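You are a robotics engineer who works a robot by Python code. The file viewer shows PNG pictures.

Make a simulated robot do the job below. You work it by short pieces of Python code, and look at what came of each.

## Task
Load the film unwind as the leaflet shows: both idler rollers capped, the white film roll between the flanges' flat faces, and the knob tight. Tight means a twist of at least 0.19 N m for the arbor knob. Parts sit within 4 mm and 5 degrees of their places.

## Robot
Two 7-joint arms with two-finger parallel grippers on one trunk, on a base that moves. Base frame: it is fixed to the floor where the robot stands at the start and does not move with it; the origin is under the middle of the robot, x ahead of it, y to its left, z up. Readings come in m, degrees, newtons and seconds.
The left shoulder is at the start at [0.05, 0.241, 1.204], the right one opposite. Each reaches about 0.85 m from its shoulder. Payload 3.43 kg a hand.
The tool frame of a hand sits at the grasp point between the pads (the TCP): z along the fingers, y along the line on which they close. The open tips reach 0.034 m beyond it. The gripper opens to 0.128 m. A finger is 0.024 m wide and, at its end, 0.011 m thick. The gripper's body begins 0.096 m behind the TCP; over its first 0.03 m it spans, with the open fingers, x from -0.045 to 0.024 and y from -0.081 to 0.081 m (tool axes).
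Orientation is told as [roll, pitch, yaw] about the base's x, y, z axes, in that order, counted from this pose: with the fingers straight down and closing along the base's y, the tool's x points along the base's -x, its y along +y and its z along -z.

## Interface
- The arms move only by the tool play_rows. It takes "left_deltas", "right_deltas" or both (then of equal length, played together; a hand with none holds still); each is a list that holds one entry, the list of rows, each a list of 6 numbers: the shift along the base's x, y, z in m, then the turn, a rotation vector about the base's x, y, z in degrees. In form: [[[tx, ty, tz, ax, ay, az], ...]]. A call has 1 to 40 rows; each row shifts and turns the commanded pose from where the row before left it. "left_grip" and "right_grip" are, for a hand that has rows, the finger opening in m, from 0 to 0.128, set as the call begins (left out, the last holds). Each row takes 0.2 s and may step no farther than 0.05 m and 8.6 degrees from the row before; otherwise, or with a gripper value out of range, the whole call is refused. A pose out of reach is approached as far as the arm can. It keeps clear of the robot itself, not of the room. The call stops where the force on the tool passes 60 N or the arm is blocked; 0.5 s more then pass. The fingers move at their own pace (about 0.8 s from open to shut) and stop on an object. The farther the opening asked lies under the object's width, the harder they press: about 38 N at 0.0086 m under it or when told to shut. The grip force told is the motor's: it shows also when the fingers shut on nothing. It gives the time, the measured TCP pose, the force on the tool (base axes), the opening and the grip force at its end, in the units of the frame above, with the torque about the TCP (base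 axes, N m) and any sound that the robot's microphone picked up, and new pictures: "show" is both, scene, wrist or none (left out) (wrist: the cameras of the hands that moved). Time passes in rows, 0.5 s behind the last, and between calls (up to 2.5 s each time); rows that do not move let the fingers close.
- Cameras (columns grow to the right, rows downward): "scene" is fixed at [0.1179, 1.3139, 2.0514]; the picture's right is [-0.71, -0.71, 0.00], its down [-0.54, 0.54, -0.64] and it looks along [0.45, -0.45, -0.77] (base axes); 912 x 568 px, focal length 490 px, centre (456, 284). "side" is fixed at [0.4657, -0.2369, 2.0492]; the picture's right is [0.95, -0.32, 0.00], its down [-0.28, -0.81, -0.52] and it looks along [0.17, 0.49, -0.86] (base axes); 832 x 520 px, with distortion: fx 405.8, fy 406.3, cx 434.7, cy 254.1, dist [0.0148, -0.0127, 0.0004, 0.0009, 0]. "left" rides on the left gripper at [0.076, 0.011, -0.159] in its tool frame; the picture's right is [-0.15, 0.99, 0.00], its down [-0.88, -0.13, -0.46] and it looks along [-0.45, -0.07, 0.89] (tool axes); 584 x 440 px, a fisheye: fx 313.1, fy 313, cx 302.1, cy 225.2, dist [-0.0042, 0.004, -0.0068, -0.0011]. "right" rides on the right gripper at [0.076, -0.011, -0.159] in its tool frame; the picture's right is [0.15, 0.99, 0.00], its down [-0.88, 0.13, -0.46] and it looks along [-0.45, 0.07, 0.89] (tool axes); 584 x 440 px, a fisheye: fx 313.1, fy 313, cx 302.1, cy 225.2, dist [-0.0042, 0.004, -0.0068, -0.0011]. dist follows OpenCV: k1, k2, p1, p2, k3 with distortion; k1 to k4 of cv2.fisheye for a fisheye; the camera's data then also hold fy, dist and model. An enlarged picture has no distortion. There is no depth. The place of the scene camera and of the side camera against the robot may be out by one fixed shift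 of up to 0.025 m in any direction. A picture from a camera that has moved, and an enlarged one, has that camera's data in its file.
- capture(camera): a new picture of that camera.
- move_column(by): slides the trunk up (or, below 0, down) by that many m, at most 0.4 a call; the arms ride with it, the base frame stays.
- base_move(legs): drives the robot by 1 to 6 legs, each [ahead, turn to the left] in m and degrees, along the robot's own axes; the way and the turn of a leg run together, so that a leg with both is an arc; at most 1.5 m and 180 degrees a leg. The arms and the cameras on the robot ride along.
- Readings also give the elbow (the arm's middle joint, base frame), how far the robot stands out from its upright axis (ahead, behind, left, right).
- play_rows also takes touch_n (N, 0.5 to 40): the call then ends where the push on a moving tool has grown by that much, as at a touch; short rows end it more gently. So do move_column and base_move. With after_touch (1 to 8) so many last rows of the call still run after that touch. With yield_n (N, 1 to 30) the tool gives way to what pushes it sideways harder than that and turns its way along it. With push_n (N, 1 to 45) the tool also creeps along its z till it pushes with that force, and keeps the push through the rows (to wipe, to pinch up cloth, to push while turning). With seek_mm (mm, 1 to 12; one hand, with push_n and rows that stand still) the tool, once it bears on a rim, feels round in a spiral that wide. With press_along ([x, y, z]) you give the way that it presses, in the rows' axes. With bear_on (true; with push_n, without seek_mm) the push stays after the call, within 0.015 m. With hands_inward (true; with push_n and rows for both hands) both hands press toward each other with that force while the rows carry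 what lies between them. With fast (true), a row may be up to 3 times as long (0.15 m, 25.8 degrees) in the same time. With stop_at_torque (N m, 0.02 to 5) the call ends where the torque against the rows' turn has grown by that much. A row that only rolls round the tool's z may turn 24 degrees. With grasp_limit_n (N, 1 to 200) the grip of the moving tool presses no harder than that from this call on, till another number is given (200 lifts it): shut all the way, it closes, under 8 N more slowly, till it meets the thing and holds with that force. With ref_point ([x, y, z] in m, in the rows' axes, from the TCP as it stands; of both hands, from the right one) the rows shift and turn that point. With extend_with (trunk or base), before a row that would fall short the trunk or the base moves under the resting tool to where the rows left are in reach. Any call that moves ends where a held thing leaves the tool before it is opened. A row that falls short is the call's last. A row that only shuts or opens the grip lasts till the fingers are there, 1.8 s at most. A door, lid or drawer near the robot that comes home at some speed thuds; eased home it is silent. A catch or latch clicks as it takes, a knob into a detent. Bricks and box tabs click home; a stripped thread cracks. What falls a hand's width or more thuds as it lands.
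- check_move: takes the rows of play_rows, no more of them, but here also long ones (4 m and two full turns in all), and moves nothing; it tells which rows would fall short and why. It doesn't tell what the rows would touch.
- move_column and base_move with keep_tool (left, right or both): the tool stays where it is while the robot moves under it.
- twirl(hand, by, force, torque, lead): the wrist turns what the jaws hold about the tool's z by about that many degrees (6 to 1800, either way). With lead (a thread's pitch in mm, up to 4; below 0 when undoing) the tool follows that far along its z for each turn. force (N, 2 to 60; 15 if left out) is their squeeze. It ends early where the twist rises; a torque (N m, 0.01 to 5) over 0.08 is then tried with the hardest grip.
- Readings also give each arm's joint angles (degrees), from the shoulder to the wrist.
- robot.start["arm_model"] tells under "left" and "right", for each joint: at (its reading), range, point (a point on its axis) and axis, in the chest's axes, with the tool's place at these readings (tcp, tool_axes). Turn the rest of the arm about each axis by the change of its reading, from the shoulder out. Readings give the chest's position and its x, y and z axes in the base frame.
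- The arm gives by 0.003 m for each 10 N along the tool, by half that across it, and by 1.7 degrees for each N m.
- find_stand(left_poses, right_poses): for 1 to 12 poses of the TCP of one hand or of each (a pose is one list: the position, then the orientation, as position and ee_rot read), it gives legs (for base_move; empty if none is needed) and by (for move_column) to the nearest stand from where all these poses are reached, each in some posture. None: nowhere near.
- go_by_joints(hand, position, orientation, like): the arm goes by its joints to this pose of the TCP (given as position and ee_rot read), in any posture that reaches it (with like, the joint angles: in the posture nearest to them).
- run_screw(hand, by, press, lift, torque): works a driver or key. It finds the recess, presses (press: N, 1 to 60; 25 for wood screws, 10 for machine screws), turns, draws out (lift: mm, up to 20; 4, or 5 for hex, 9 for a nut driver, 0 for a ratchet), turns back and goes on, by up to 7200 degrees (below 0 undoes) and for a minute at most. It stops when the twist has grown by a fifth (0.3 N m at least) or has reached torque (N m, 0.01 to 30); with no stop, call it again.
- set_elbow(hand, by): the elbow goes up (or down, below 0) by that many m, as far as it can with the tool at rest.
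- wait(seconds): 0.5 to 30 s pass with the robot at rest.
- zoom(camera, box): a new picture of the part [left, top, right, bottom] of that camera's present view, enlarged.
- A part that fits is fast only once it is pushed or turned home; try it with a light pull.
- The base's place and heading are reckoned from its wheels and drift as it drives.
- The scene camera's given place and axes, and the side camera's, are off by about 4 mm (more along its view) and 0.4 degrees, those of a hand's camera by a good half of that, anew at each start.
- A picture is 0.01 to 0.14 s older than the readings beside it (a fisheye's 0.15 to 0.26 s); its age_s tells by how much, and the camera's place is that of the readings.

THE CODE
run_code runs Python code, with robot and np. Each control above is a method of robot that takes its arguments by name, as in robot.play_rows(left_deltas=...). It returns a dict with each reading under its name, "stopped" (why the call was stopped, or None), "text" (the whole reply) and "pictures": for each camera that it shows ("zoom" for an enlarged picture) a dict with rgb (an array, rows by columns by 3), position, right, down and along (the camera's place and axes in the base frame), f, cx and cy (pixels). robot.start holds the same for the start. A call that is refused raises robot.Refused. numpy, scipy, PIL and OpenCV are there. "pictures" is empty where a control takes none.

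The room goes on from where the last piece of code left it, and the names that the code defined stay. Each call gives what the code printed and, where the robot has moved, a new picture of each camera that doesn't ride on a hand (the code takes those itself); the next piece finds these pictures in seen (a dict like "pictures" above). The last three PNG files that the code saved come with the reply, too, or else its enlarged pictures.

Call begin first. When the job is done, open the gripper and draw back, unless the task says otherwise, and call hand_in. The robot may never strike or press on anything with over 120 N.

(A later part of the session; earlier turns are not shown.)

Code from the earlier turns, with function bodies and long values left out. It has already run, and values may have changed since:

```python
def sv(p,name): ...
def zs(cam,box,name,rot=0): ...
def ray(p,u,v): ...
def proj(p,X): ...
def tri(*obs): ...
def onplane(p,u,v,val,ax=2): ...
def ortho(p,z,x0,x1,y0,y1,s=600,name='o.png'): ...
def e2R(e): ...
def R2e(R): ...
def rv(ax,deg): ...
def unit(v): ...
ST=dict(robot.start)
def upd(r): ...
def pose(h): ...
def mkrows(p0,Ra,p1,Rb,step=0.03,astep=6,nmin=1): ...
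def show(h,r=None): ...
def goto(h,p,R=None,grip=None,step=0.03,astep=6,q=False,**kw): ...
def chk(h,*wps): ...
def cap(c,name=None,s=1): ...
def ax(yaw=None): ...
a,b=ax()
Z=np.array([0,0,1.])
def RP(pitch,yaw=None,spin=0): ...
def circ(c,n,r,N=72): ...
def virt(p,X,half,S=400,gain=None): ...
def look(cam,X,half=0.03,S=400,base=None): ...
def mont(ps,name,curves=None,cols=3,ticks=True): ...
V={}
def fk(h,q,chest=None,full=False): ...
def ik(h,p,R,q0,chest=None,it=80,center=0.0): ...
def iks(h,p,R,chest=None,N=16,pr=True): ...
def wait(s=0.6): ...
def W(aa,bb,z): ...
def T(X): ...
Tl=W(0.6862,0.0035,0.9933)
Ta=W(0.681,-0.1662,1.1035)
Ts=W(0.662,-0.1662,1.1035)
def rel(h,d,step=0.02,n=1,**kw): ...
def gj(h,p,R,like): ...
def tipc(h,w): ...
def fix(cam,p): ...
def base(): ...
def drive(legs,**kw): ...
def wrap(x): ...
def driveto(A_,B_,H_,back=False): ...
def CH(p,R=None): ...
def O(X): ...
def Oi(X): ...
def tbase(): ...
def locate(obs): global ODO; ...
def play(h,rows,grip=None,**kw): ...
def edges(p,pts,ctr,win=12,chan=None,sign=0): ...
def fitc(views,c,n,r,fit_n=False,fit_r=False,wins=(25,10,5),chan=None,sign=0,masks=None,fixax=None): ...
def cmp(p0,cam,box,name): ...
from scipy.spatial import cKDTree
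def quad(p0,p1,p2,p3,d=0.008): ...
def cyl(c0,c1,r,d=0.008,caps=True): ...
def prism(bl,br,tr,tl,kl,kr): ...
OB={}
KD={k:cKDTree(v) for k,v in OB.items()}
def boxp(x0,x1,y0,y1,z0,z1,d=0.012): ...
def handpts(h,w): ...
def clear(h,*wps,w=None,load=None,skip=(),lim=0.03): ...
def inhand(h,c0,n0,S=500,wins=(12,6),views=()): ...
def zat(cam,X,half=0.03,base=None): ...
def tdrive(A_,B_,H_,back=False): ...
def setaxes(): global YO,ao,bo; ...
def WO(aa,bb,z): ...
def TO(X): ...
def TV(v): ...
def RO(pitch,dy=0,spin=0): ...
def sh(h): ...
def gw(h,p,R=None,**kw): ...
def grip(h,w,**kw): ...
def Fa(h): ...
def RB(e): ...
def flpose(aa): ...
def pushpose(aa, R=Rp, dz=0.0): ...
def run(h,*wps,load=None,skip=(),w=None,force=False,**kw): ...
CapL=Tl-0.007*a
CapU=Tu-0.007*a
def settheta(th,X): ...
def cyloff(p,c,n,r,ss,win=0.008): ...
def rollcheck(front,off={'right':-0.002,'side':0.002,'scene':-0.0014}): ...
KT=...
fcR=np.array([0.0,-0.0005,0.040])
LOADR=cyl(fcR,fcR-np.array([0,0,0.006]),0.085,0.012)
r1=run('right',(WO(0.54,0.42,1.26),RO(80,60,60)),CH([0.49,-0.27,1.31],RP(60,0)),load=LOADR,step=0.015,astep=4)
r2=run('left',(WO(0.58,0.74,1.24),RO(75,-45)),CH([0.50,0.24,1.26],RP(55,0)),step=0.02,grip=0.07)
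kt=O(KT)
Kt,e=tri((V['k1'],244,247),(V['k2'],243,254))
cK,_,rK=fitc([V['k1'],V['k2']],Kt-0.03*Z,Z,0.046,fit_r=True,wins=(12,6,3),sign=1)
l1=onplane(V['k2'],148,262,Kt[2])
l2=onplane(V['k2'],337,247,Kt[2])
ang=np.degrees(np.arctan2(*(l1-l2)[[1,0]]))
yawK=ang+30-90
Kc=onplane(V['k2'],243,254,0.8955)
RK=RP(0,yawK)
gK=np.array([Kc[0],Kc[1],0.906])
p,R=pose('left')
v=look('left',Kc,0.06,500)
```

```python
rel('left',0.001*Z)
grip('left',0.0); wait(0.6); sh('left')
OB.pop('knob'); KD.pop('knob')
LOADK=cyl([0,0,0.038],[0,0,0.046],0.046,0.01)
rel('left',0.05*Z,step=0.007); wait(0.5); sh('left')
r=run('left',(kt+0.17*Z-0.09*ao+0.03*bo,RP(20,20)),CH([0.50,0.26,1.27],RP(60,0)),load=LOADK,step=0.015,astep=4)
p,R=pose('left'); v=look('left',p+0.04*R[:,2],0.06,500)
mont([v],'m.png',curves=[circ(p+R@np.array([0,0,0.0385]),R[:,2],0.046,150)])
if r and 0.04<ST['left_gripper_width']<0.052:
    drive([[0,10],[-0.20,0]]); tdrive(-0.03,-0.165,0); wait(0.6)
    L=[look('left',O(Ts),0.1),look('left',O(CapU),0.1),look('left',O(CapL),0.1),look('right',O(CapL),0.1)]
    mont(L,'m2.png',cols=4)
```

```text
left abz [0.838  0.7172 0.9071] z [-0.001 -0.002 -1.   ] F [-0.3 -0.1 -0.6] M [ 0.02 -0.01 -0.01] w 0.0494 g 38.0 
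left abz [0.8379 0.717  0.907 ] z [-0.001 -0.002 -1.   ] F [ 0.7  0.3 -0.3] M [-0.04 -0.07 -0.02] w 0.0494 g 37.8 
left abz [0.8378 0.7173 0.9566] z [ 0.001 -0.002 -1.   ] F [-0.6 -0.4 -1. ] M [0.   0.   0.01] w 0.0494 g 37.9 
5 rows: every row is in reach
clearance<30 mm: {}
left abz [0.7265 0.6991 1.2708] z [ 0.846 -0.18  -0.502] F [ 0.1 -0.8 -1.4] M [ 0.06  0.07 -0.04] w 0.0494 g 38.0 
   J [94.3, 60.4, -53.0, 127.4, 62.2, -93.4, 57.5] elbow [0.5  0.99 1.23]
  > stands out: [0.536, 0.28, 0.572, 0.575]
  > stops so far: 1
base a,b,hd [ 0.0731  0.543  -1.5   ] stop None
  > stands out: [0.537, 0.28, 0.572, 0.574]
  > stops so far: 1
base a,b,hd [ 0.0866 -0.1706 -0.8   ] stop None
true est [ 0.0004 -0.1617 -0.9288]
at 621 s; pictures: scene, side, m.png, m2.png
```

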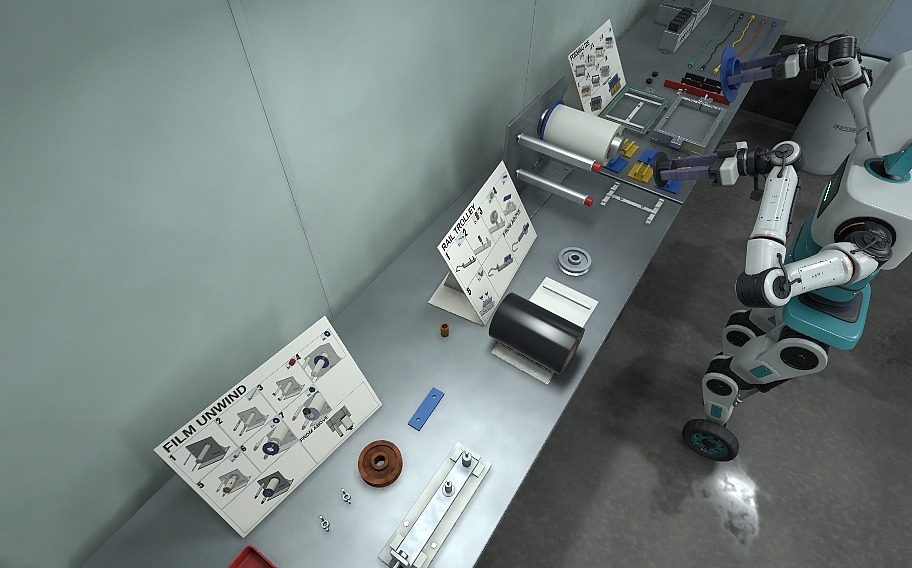

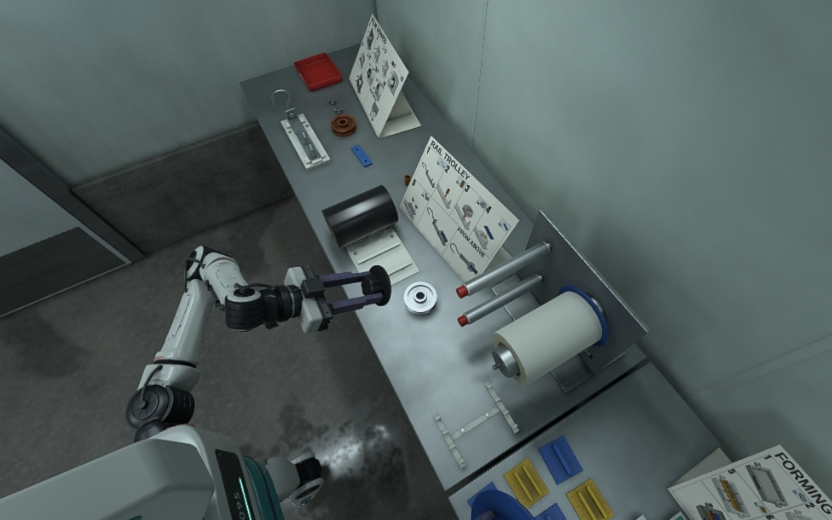

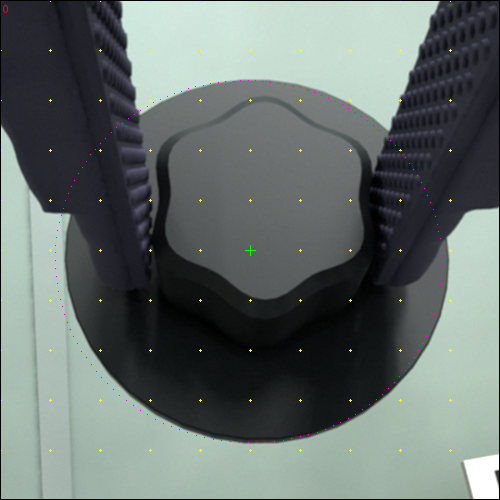

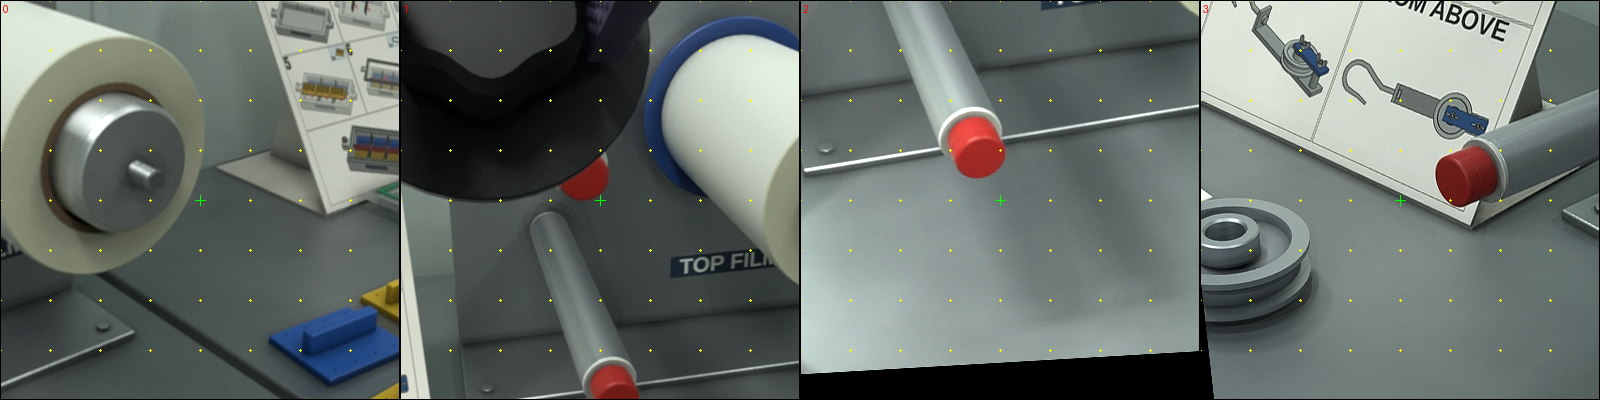

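```python
locate([(Ts,L[0],155,180),(CapL,L[2],179,155),(CapL,L[3],254,179)]); setaxes()
v=look('left',O(Tl)+0.1*ao,0.12,700)
A1,w,d1=cyloff(v,O(Tl),ao,0.018,np.linspace(0.03,0.25,12),0.005); print(TV(w),A1[:,1].round(1),A1[:,2].round(1))
v2=look('right',O(Tl)+0.1*ao,0.16,700)
A2,w2,d2=cyloff(v2,O(Tl),ao,0.018,np.linspace(0.03,0.2,10),0.005); print(TV(w2),A2[:,1].round(1),A2[:,2].round(1))
mont([virt(v,O(Tl)+0.1*ao,0.12,400),virt(v2,O(Tl)+0.1*ao,0.16,400)],'m.png',curves=d1+d2,ticks=False)
```

```text
ODO [ 0.1217  0.0198 -0.2637] res mm [0.3 1.4 1.4] true base [-0.0359 -0.1673 -0.4363]
[-0.      0.95   -0.3124] [-0.4 -0.4 -0.4 -0.3 -0.2 -0.3 -0.3 -0.2 -0.2 -0.2 -0.2  0. ] [-4.2 -0.2 -0.2 -0.1 -0.1  0.  -0.2 -0.1  0.1 -0.1 -0.1 -0.1]
[-0.      0.5892  0.808 ] [-2.5 -3.3 -0.5 -2.5 -1.8 -1.9 -2.   1.4  3.   0.6] [-0.2  1.1  2.5  0.4 -0.1 -0.1  0.3 -0.9 -1.6 -4.4]
at 621 s; pictures: m.png
```

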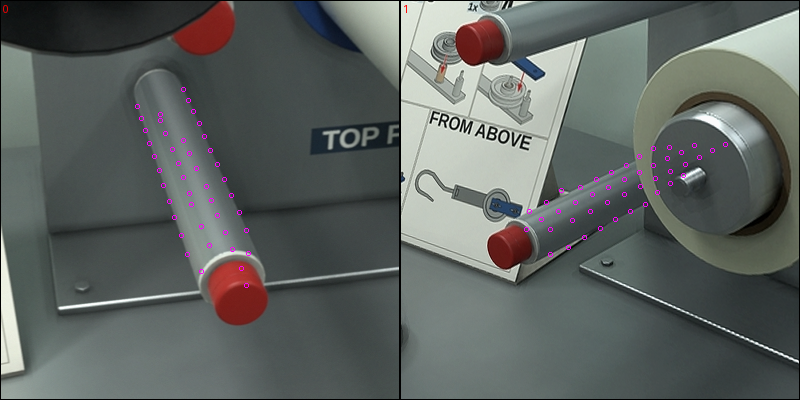

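```python
R90=RO(90,0,0)
def f2pose(aa): return O(Ta)+(aa-0.681)*ao-0.001*Z-R90@fcR
chk('right',(WO(0.54,-0.28,1.2),RO(75)),(f2pose(0.62),R90),(f2pose(0.712),R90))
run('right',(WO(0.54,-0.28,1.2),RO(75)),(f2pose(0.62),R90),load=LOADR,step=0.015,astep=4)
gw('right',f2pose(0.668),R90,step=0.005,touch_n=3)
p,R=pose('right'); cw=p+R@fcR
vr=look('right',cw,0.1,500); vl=look('left',cw,0.11,500); vs=look('side',Oi(cw),0.11,500)
mont([vr,vl],'m.png',curves=[circ(cw-0.005*ao,ao,0.085,200),circ(O(Ta),ao,0.034,100),circ(O(Ts),ao,0.0045,30),circ(O(Ta)+0.028*ao,ao,0.07,200)],ticks=True)
mont([vs,look('scene',Oi(cw),0.11,500)],'m2.png')
```

```text
7 rows: every row is in reach
5 rows: every row is in reach
clearance<30 mm: {}
right abz [ 0.5793 -0.1624  1.1029] z [1.    0.005 0.   ] F [ 0.7 -0.2 -3. ] M [0.02 0.07 0.  ] w 0.0942 g 37.9 
   J [77.8, 12.9, -95.8, 99.9, -13.5, -87.6, 96.1] elbow [ 0.31 -0.46  1.14]
right abz [ 0.6281 -0.162   1.1047] z [ 1.    -0.008 -0.002] F [ 0.2  0.1 -1.4] M [0.03 0.07 0.  ] w 0.0942 g 37.9 
   err mm [0.1 0.7 2.2] J [78.5, 10.9, -94.5, 89.0, -12.5, -79.2, 96.7]
at 631 s; pictures: scene, side, m.png, m2.png
```

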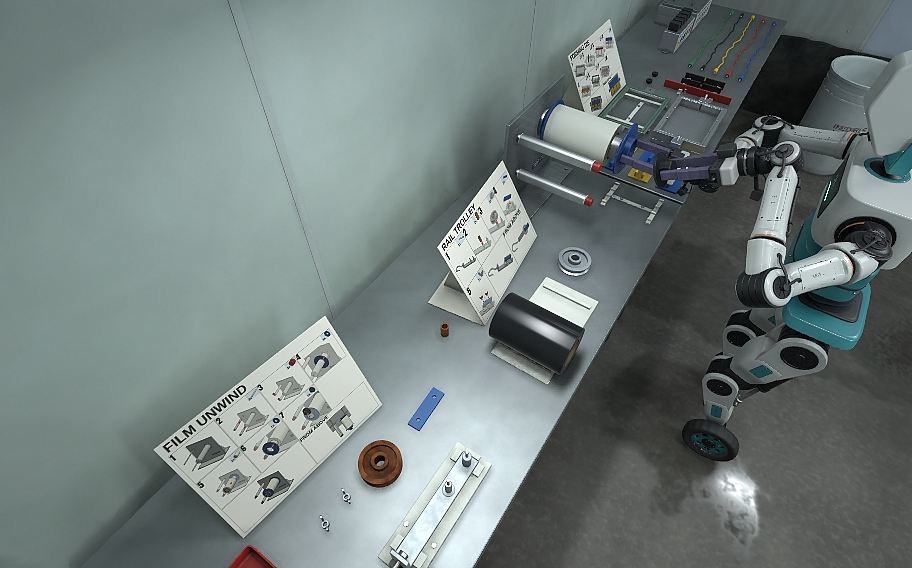

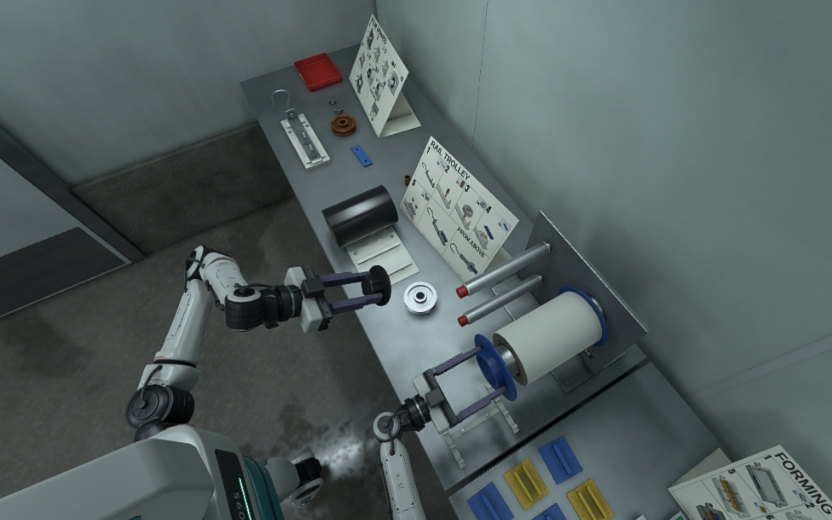

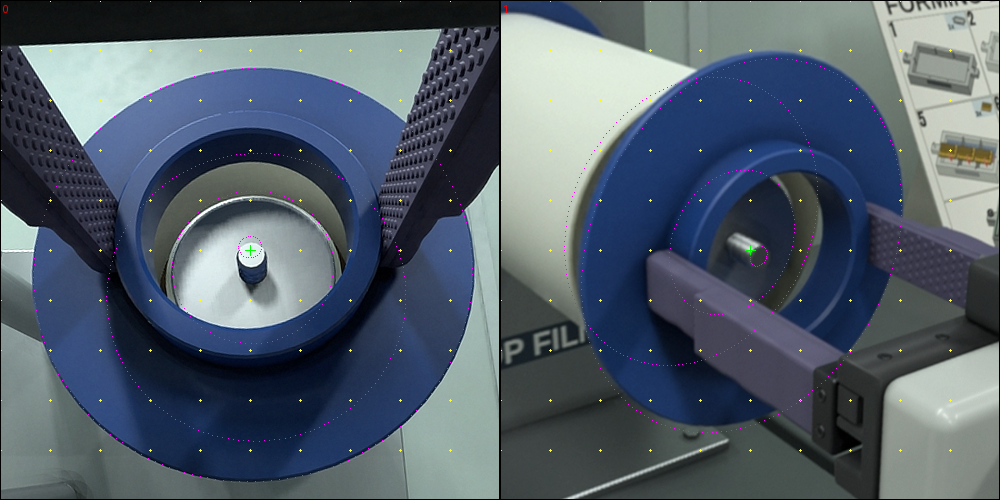

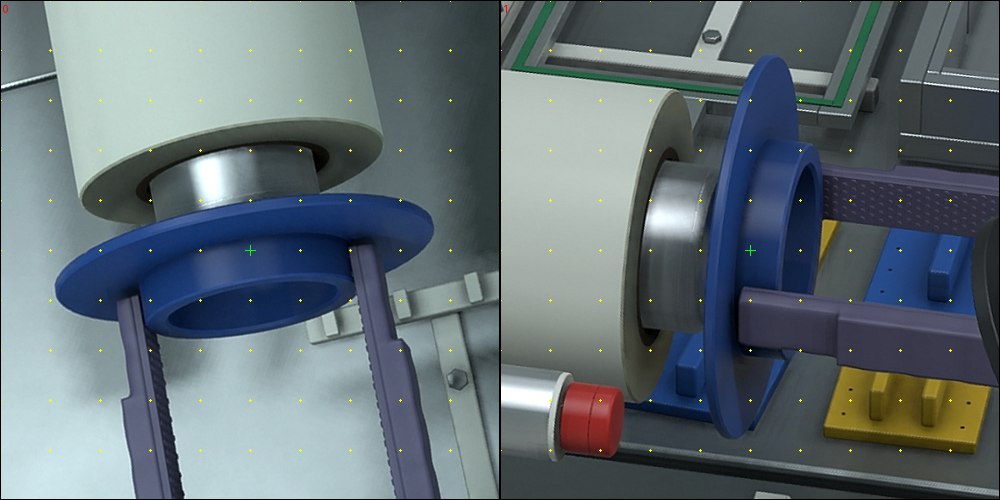

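```python
rel('right',-0.0034*Z-0.0005*bo,n=2)
for i in range(4):
    r=rel('right',0.012*ao,step=0.001,touch_n=7); sh('right')
    if r['stopped']: break
wait(0.6); sh('right')
p,R=pose('right'); cw=p+R@fcR
mont([look('right',cw,0.1,500),look('side',Oi(cw),0.1,500),look('scene',Oi(cw),0.1,500)],'m.png',ticks=False)
```

```text
right abz [ 0.6389 -0.163   1.1013] z [ 1.    -0.006 -0.002] F [ 0.3  0.1 -1.1] M [-0.    0.05  0.  ] w 0.0942 g 37.3 
right abz [ 0.6537 -0.1621  1.0987] z [ 1.    -0.006  0.004] F [-1.  -2.3 -4. ] M [ 0.01  0.17 -0.03] w 0.0942 g 38.4 
right abz [ 0.6644 -0.1622  1.1003] z [ 1.    -0.011  0.001] F [-1.2 -1.5 -6.4] M [ 0.02  0.22 -0.07] w 0.0942 g 37.9 
  > stopped in row 6 (right hand): the force on the tool changed by as much as was asked; the commanded pose now lies on the row's line, as far along as the tool got
right abz [ 0.6668 -0.1624  1.0989] z [ 1.    -0.004  0.008] F [-1.3 -3.9 -5.6] M [0.01 0.04 0.14] w 0.0942 g 38.0 STOP
right abz [ 0.6668 -0.1624  1.0989] z [ 1.    -0.002  0.008] F [-1.7 -3.  -5.1] M [-0.02  0.01  0.09] w 0.0942 g 37.6
at 643 s; pictures: scene, side, m.png
```

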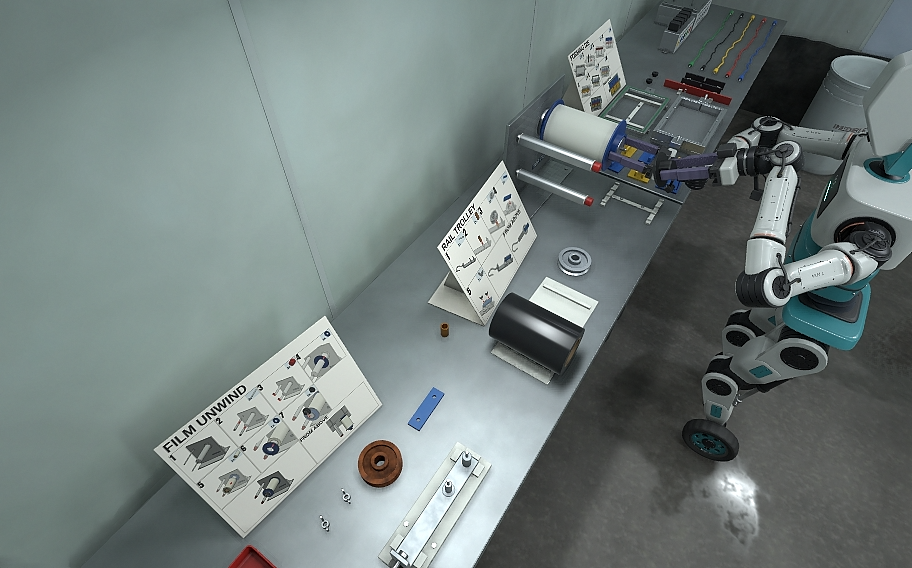

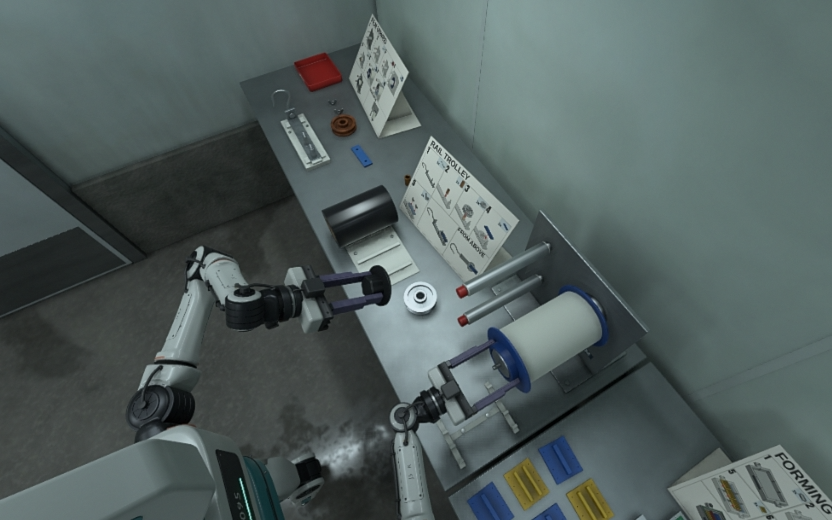

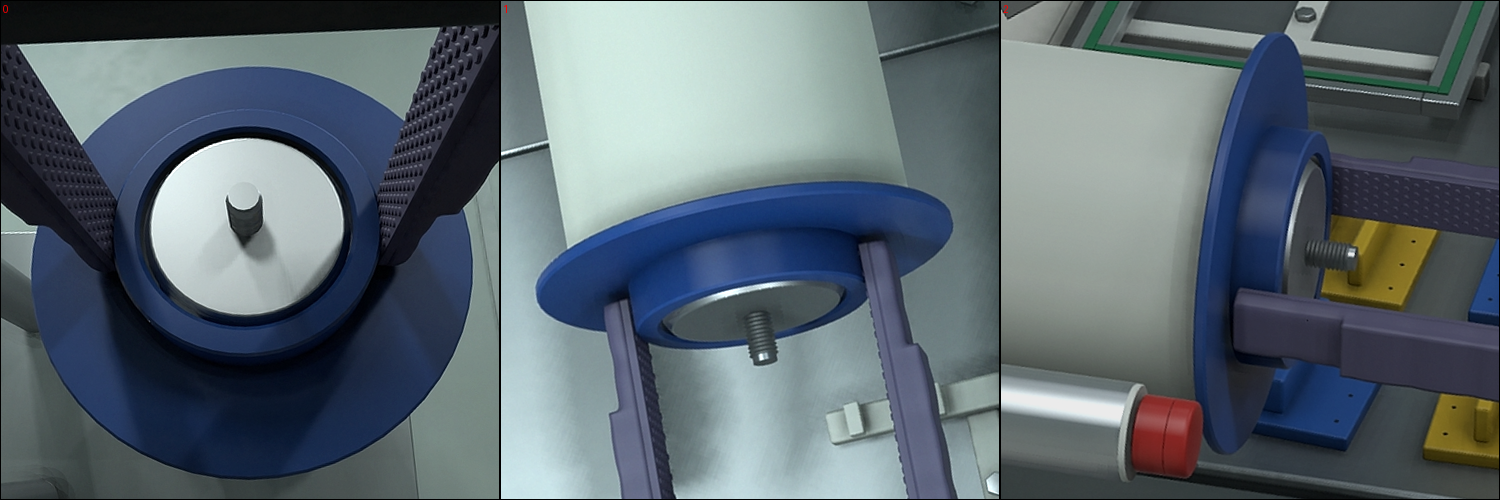

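```python
rel('right',-0.001*Z-0.0007*bo,n=2)
rel('right',0.004*ao,n=4); sh('right')
rel('right',-0.004*ao,n=3); sh('right')
grip('right',0.112)
rel('right',-0.06*ao,step=0.008); sh('right')
OB['fl2']=cyl(W(0.684,-0.163,1.102),W(0.708,-0.163,1.102),0.085); KD['fl2']=cKDTree(OB['fl2'])
run('right',(WO(0.56,-0.30,1.13),RO(75,20)),(WO(0.615,-0.365,1.10),RO(60,58)),grip=0.128,step=0.02)
mont([look('right',O(Ta),0.1,500),look('left',O(Ta),0.1,500),look('scene',Ta+0.02*a,0.1,500)],'m.png',curves=[circ(O(Ts),ao,0.0045,30)],ticks=False)
```

```text
right abz [ 0.6672 -0.1625  1.0989] z [1.    0.003 0.01 ] F [-9.  -4.  -6.3] M [ 0.04 -0.07  0.24] w 0.0942 g 37.9 
right abz [ 0.6672 -0.1625  1.0989] z [1.    0.001 0.01 ] F [-1.8 -2.8 -6.6] M [-0.04 -0.06  0.21] w 0.0942 g 37.8 
right abz [ 0.6666 -0.1634  1.1006] z [ 1.    -0.001  0.01 ] F [-0.2 -0.1  0.4] M [-0.01  0.02  0.01] w 0.112 g 0.2 
right abz [ 0.6054 -0.1633  1.1002] z [ 1.    -0.006  0.01 ] F [ 0.6 -0.4 -0.2] M [-0.02  0.01  0.03] w 0.112 g 0.1 
5 rows: every row is in reach
clearance<30 mm: {}
right abz [ 0.6142 -0.3666  1.101 ] z [ 0.464  0.731 -0.5  ] F [-0.5  1.3 -0.9] M [-0.03  0.01 -0.01] w 0.1282 g 0.0 
   J [68.6, 45.7, -51.0, 74.8, 106.1, -59.7, -42.1] elbow [ 0.23 -0.62  1.13]
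at 654 s; pictures: scene, side, m.png
```

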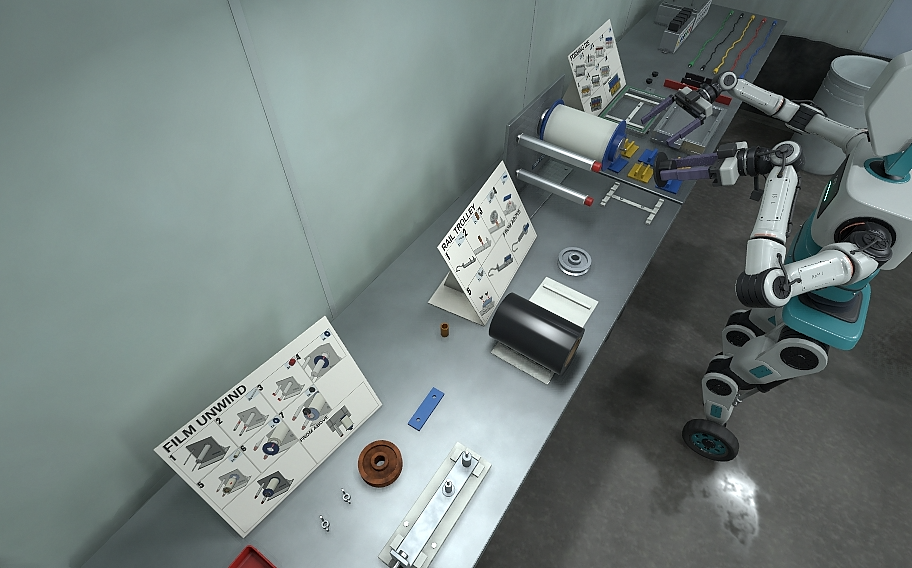

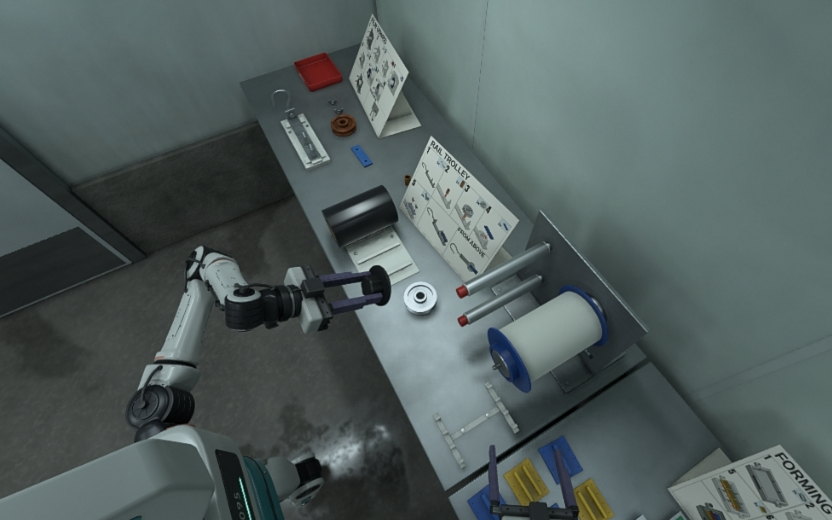

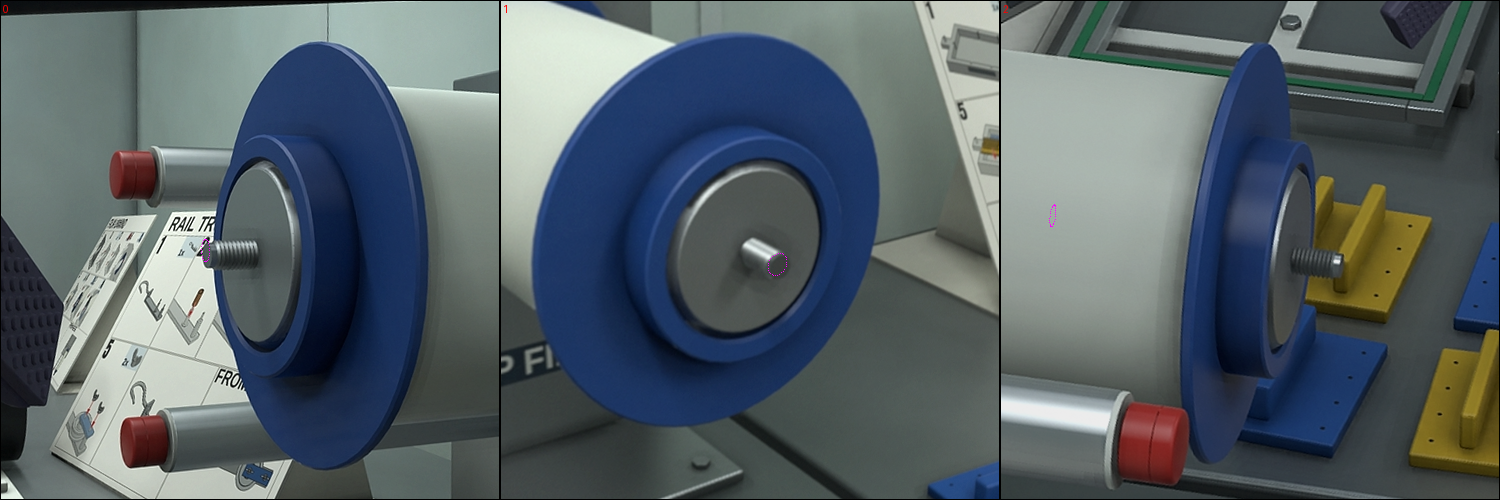

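```python
pk=O(Ts)-0.060*ao-0.003*Z
run('left',(WO(0.54,-0.05,1.18),RO(75,-5)),(pk-0.03*ao,R90),(pk,R90),load=LOADK,step=0.012,astep=4)
Xk=O(Ts)-0.015*ao
K0=[look('right',Xk,0.06,500),look('side',Oi(Xk),0.06,500),look('scene',Oi(Xk),0.06,500)]
def spin(h,deg,step=12,adv=0.0,**kw):
    z=pose(h)[1][:,2] if kw.pop('own',False) else ao
    n=int(np.ceil(abs(deg)/step)); rows=[list(map(float,np.r_[z*adv/n,z*deg/n]))]*n
    return play(h,rows,**kw)
spin('left',180); wait(0.8); sh('left'); print(ST['left_joint angles'])
K1=[look('right',Xk,0.06,500),look('side',Oi(Xk),0.06,500),look('scene',Oi(Xk),0.06,500)]
mont(K0+K1,'m.png')
```

```text
6 rows: every row is in reach
clearance<30 mm: {'load/arbor': (0.014, 2)}
left abz [ 0.6008 -0.1637  1.0982] z [ 1.    -0.002  0.   ] F [ 0.2  0.1 -1.3] M [0.   0.01 0.05] w 0.0494 g 38.0 
   J [70.3, 14.7, -86.7, 96.7, -19.1, -81.7, 89.6] elbow [0.3  0.13 1.11]
left abz [ 0.6008 -0.1643  1.0986] z [ 1.     0.006 -0.003] F [ 0.5 -0.2 -1.2] M [-0.04  0.04  0.03] w 0.0494 g 38.4 
[105.9, 3.1, -128.1, 96.5, 11.1, -84.7, -52.4]
at 666 s; pictures: scene, side, m.png
```

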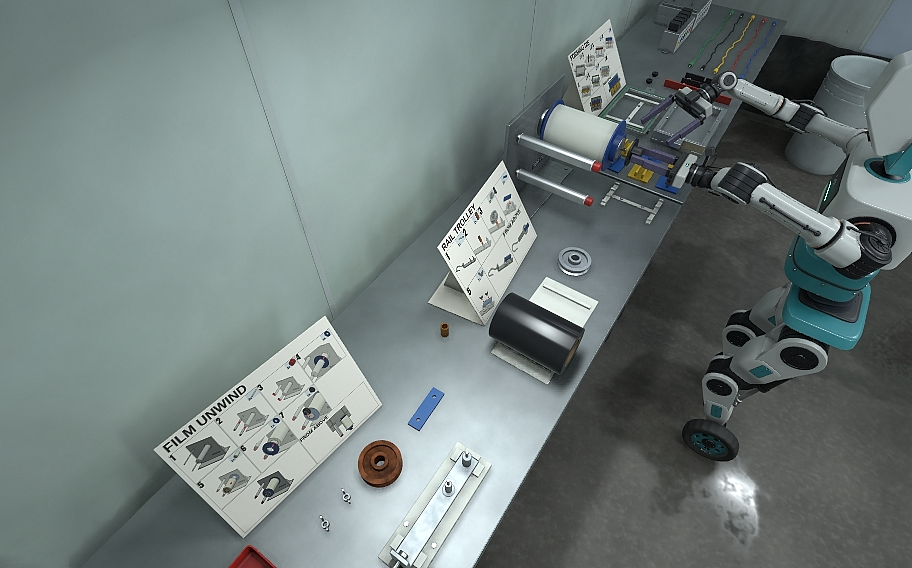

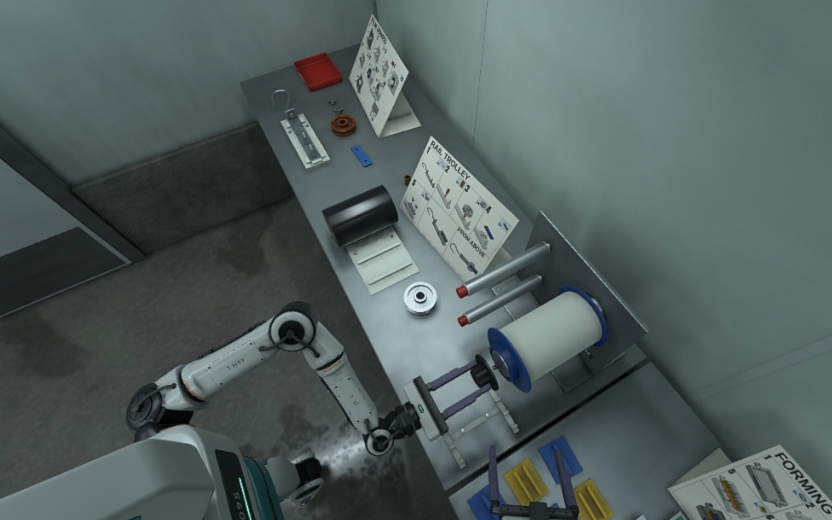

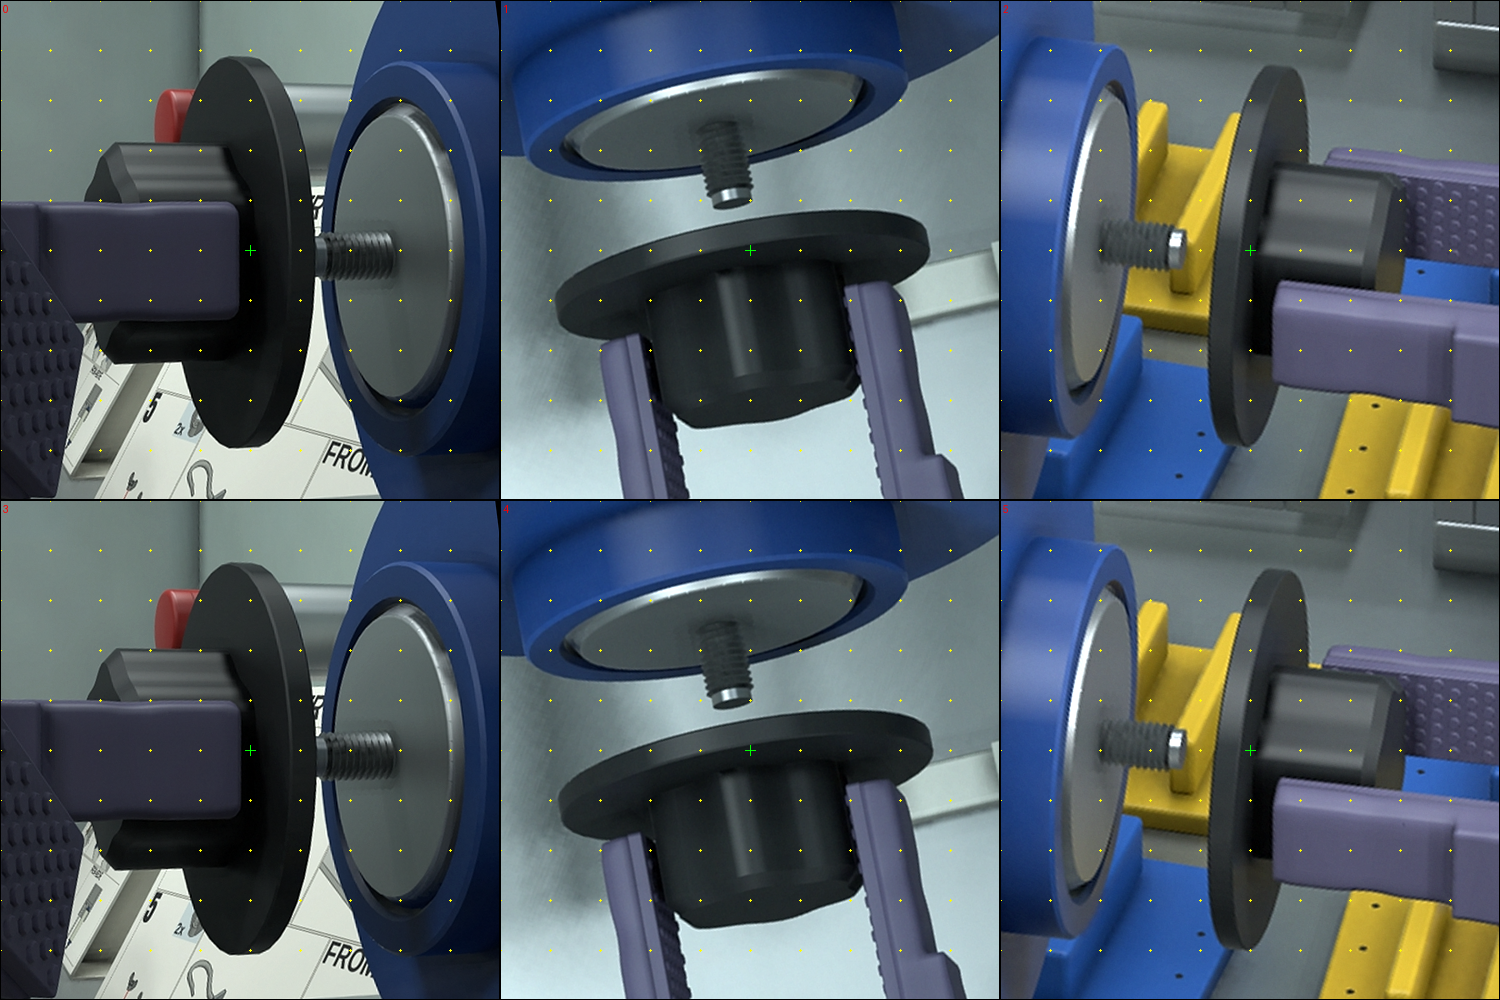

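```python
r=spin('left',-235); print([l for l in r['text'].split('\n') if 'allow' in l]); sh('left'); print(ST['left_joint angles'])
rel('left',-0.0005*Z+0.008*ao,step=0.004)
r=rel('left',0.016*ao,step=0.0008,touch_n=4); wait(0.6); sh('left')
Xk=O(Ts)
mont([look('right',Xk,0.06,500),look('side',Ts,0.06,500),look('scene',Ts,0.06,500)],'m.png')
```

```text
["left joints allow a turn about the tool's z of: [360.0, -70.0]"]
left abz [ 0.6017 -0.1636  1.101 ] z [1.    0.005 0.004] F [-0.5  0.2 -1.5] M [ 0.04  0.03 -0.01] w 0.0494 g 38.0 
[48.9, 8.4, -61.9, 96.6, -34.4, -71.9, 123.7]
left abz [ 0.6256 -0.1641  1.1006] z [1.    0.007 0.001] F [ 0.6 -0.2 -3.4] M [-0.02  0.11  0.01] w 0.0494 g 37.9
at 677 s; pictures: scene, side, m.png
```

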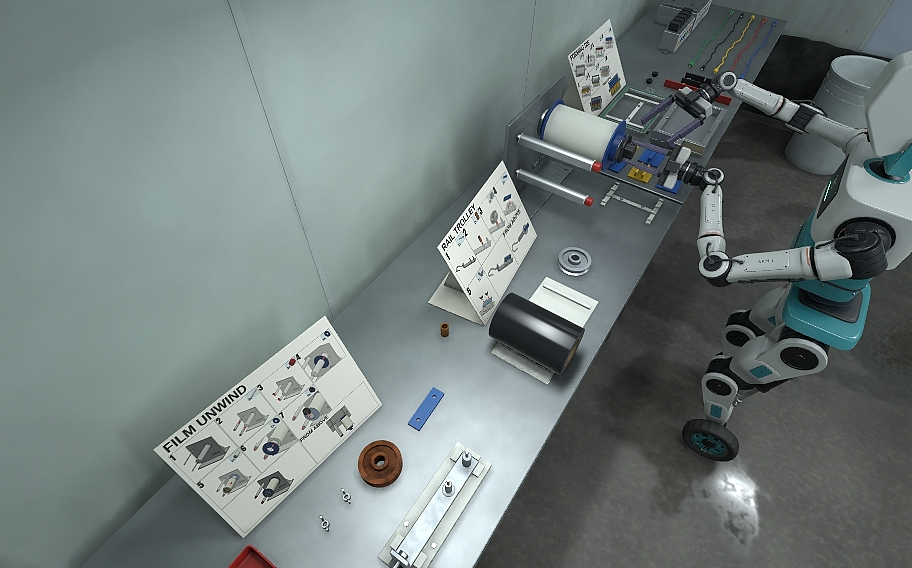

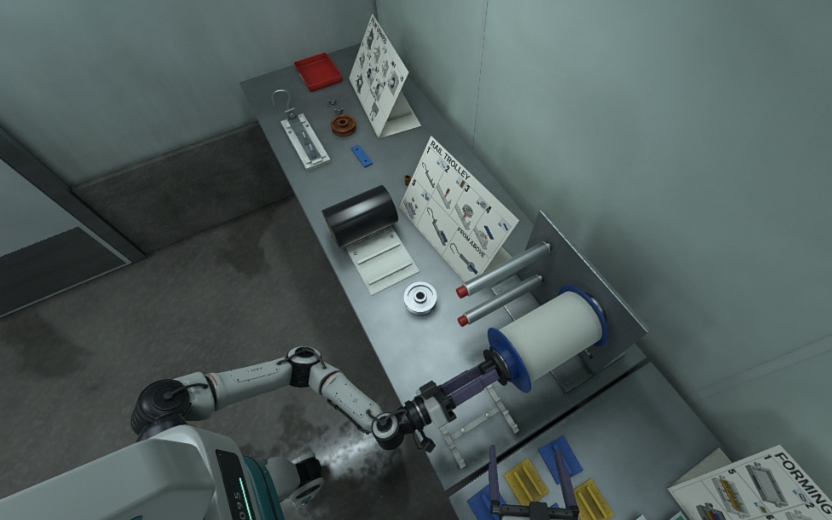

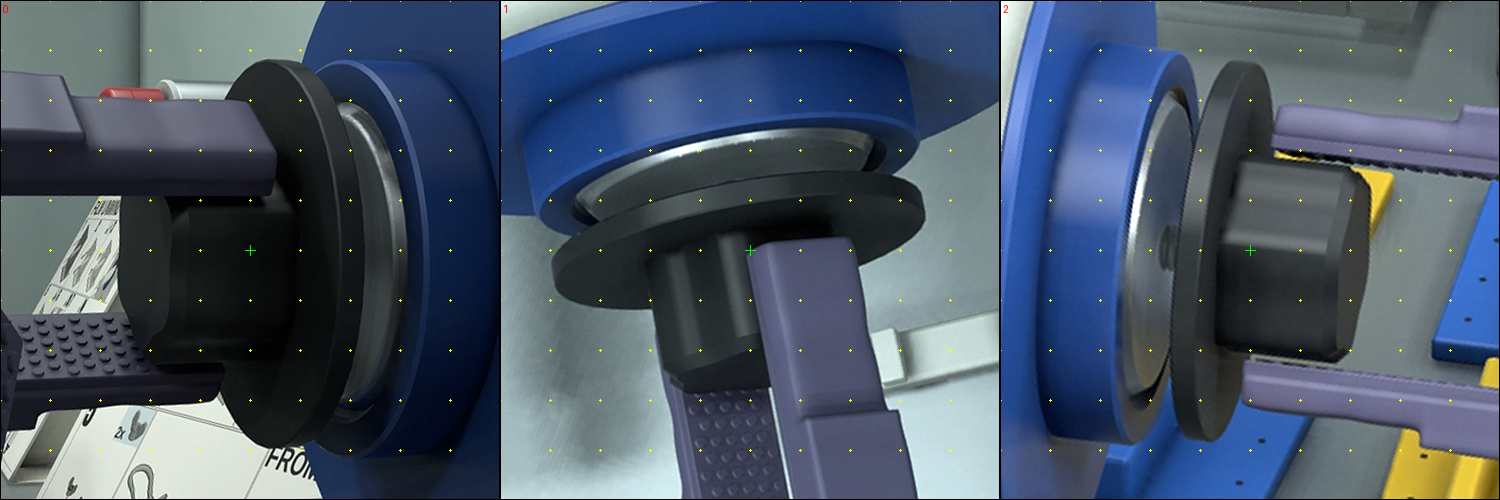

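```python
r=rel('left',0.012*ao,step=0.0006,touch_n=4); wait(0.6); sh('left')
mont([look('right',Xk,0.06,500),look('side',Ts,0.06,500),look('scene',Ts,0.06,500)],'m.png')
```

```text
> stopped in row 15 (left hand): the force on the tool changed by as much as was asked; the commanded pose now lies on the row's line, as far along as the tool got
left abz [ 0.633  -0.1641  1.0983] z [1.    0.007 0.001] F [-0.9 -1.2 -3.4] M [0.05 0.11 0.03] w 0.0494 g 37.9
at 681 s; pictures: scene, side, m.png
```

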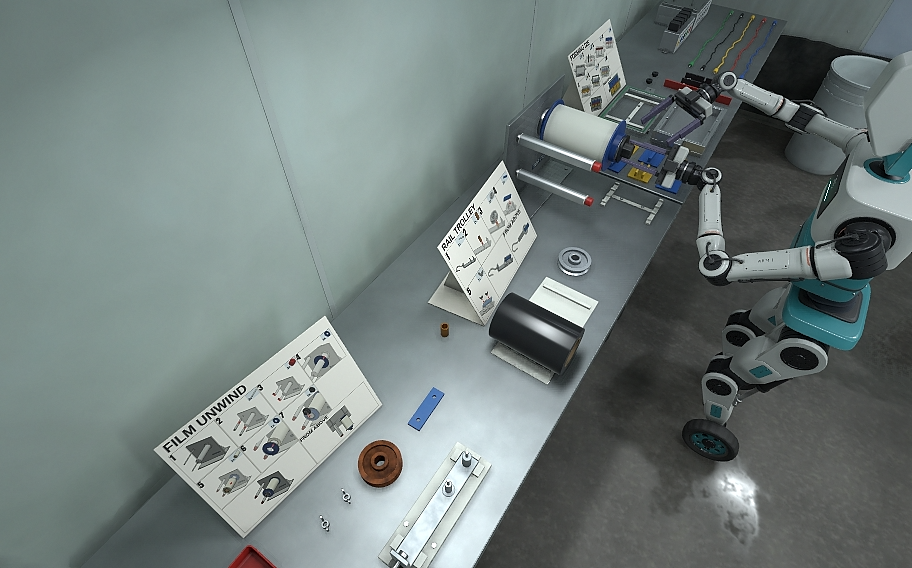

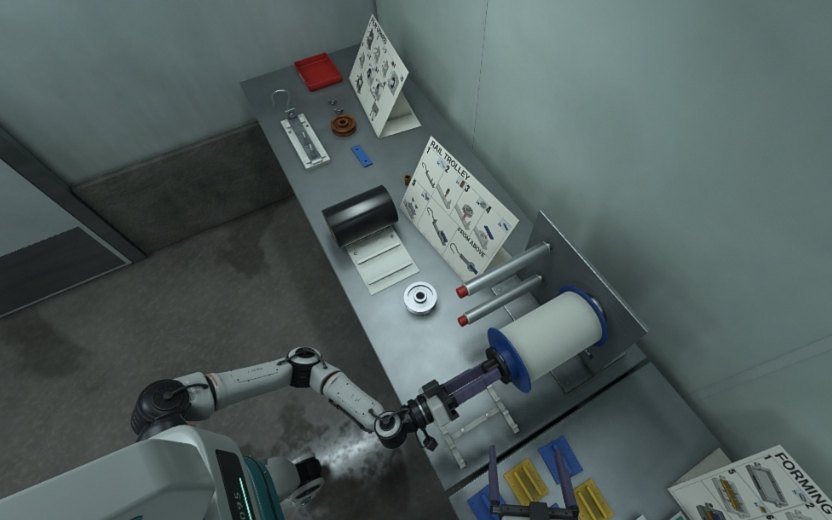

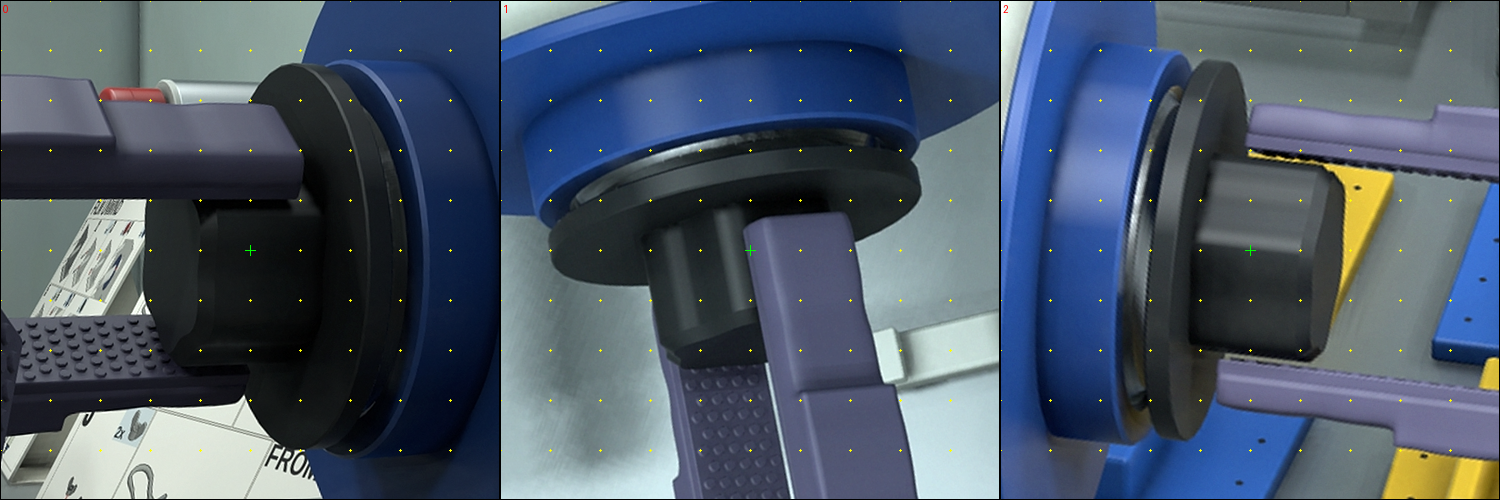

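```python
rel('left',-0.0004*Z)
for i in range(3):
    r=spin('left',95,step=8,push_n=6,stop_at_torque=0.2); sh('left'); print(ST['left_joint angles'])
    if r['stopped']: break
wait(0.6); sh('left')
mont([look('right',Xk,0.06,500),look('side',Ts,0.06,500),look('scene',Ts,0.06,500)],'m.png')
```

```text
left abz [ 0.6335 -0.1636  1.1   ] z [ 1.     0.005 -0.   ] F [-4.9  1.  -4.4] M [-0.08  0.1   0.28] w 0.0494 g 38.2 
[68.1, 12.6, -82.1, 89.4, -20.7, -75.5, 47.4]
left abz [ 0.6336 -0.1632  1.1008] z [ 1.     0.005 -0.007] F [-4.3  2.4 -2.7] M [-0.07  0.18  0.24] w 0.0494 g 37.9 
[87.6, 11.3, -105.8, 89.4, -4.8, -79.7, -28.6]
left abz [ 0.6343 -0.165   1.101 ] z [ 1.     0.012 -0.   ] F [-4.8 -0.  -2.3] M [-0.07 -0.09  0.42] w 0.0494 g 38.5 
[106.4, 0.5, -130.9, 88.8, 13.0, -78.7, -100.6]
left abz [ 0.6343 -0.1649  1.101 ] z [ 1.     0.012 -0.   ] F [-4.4  0.4 -2.1] M [-0.02 -0.14  0.39] w 0.0494 g 37.7
at 691 s; pictures: scene, side, m.png
```

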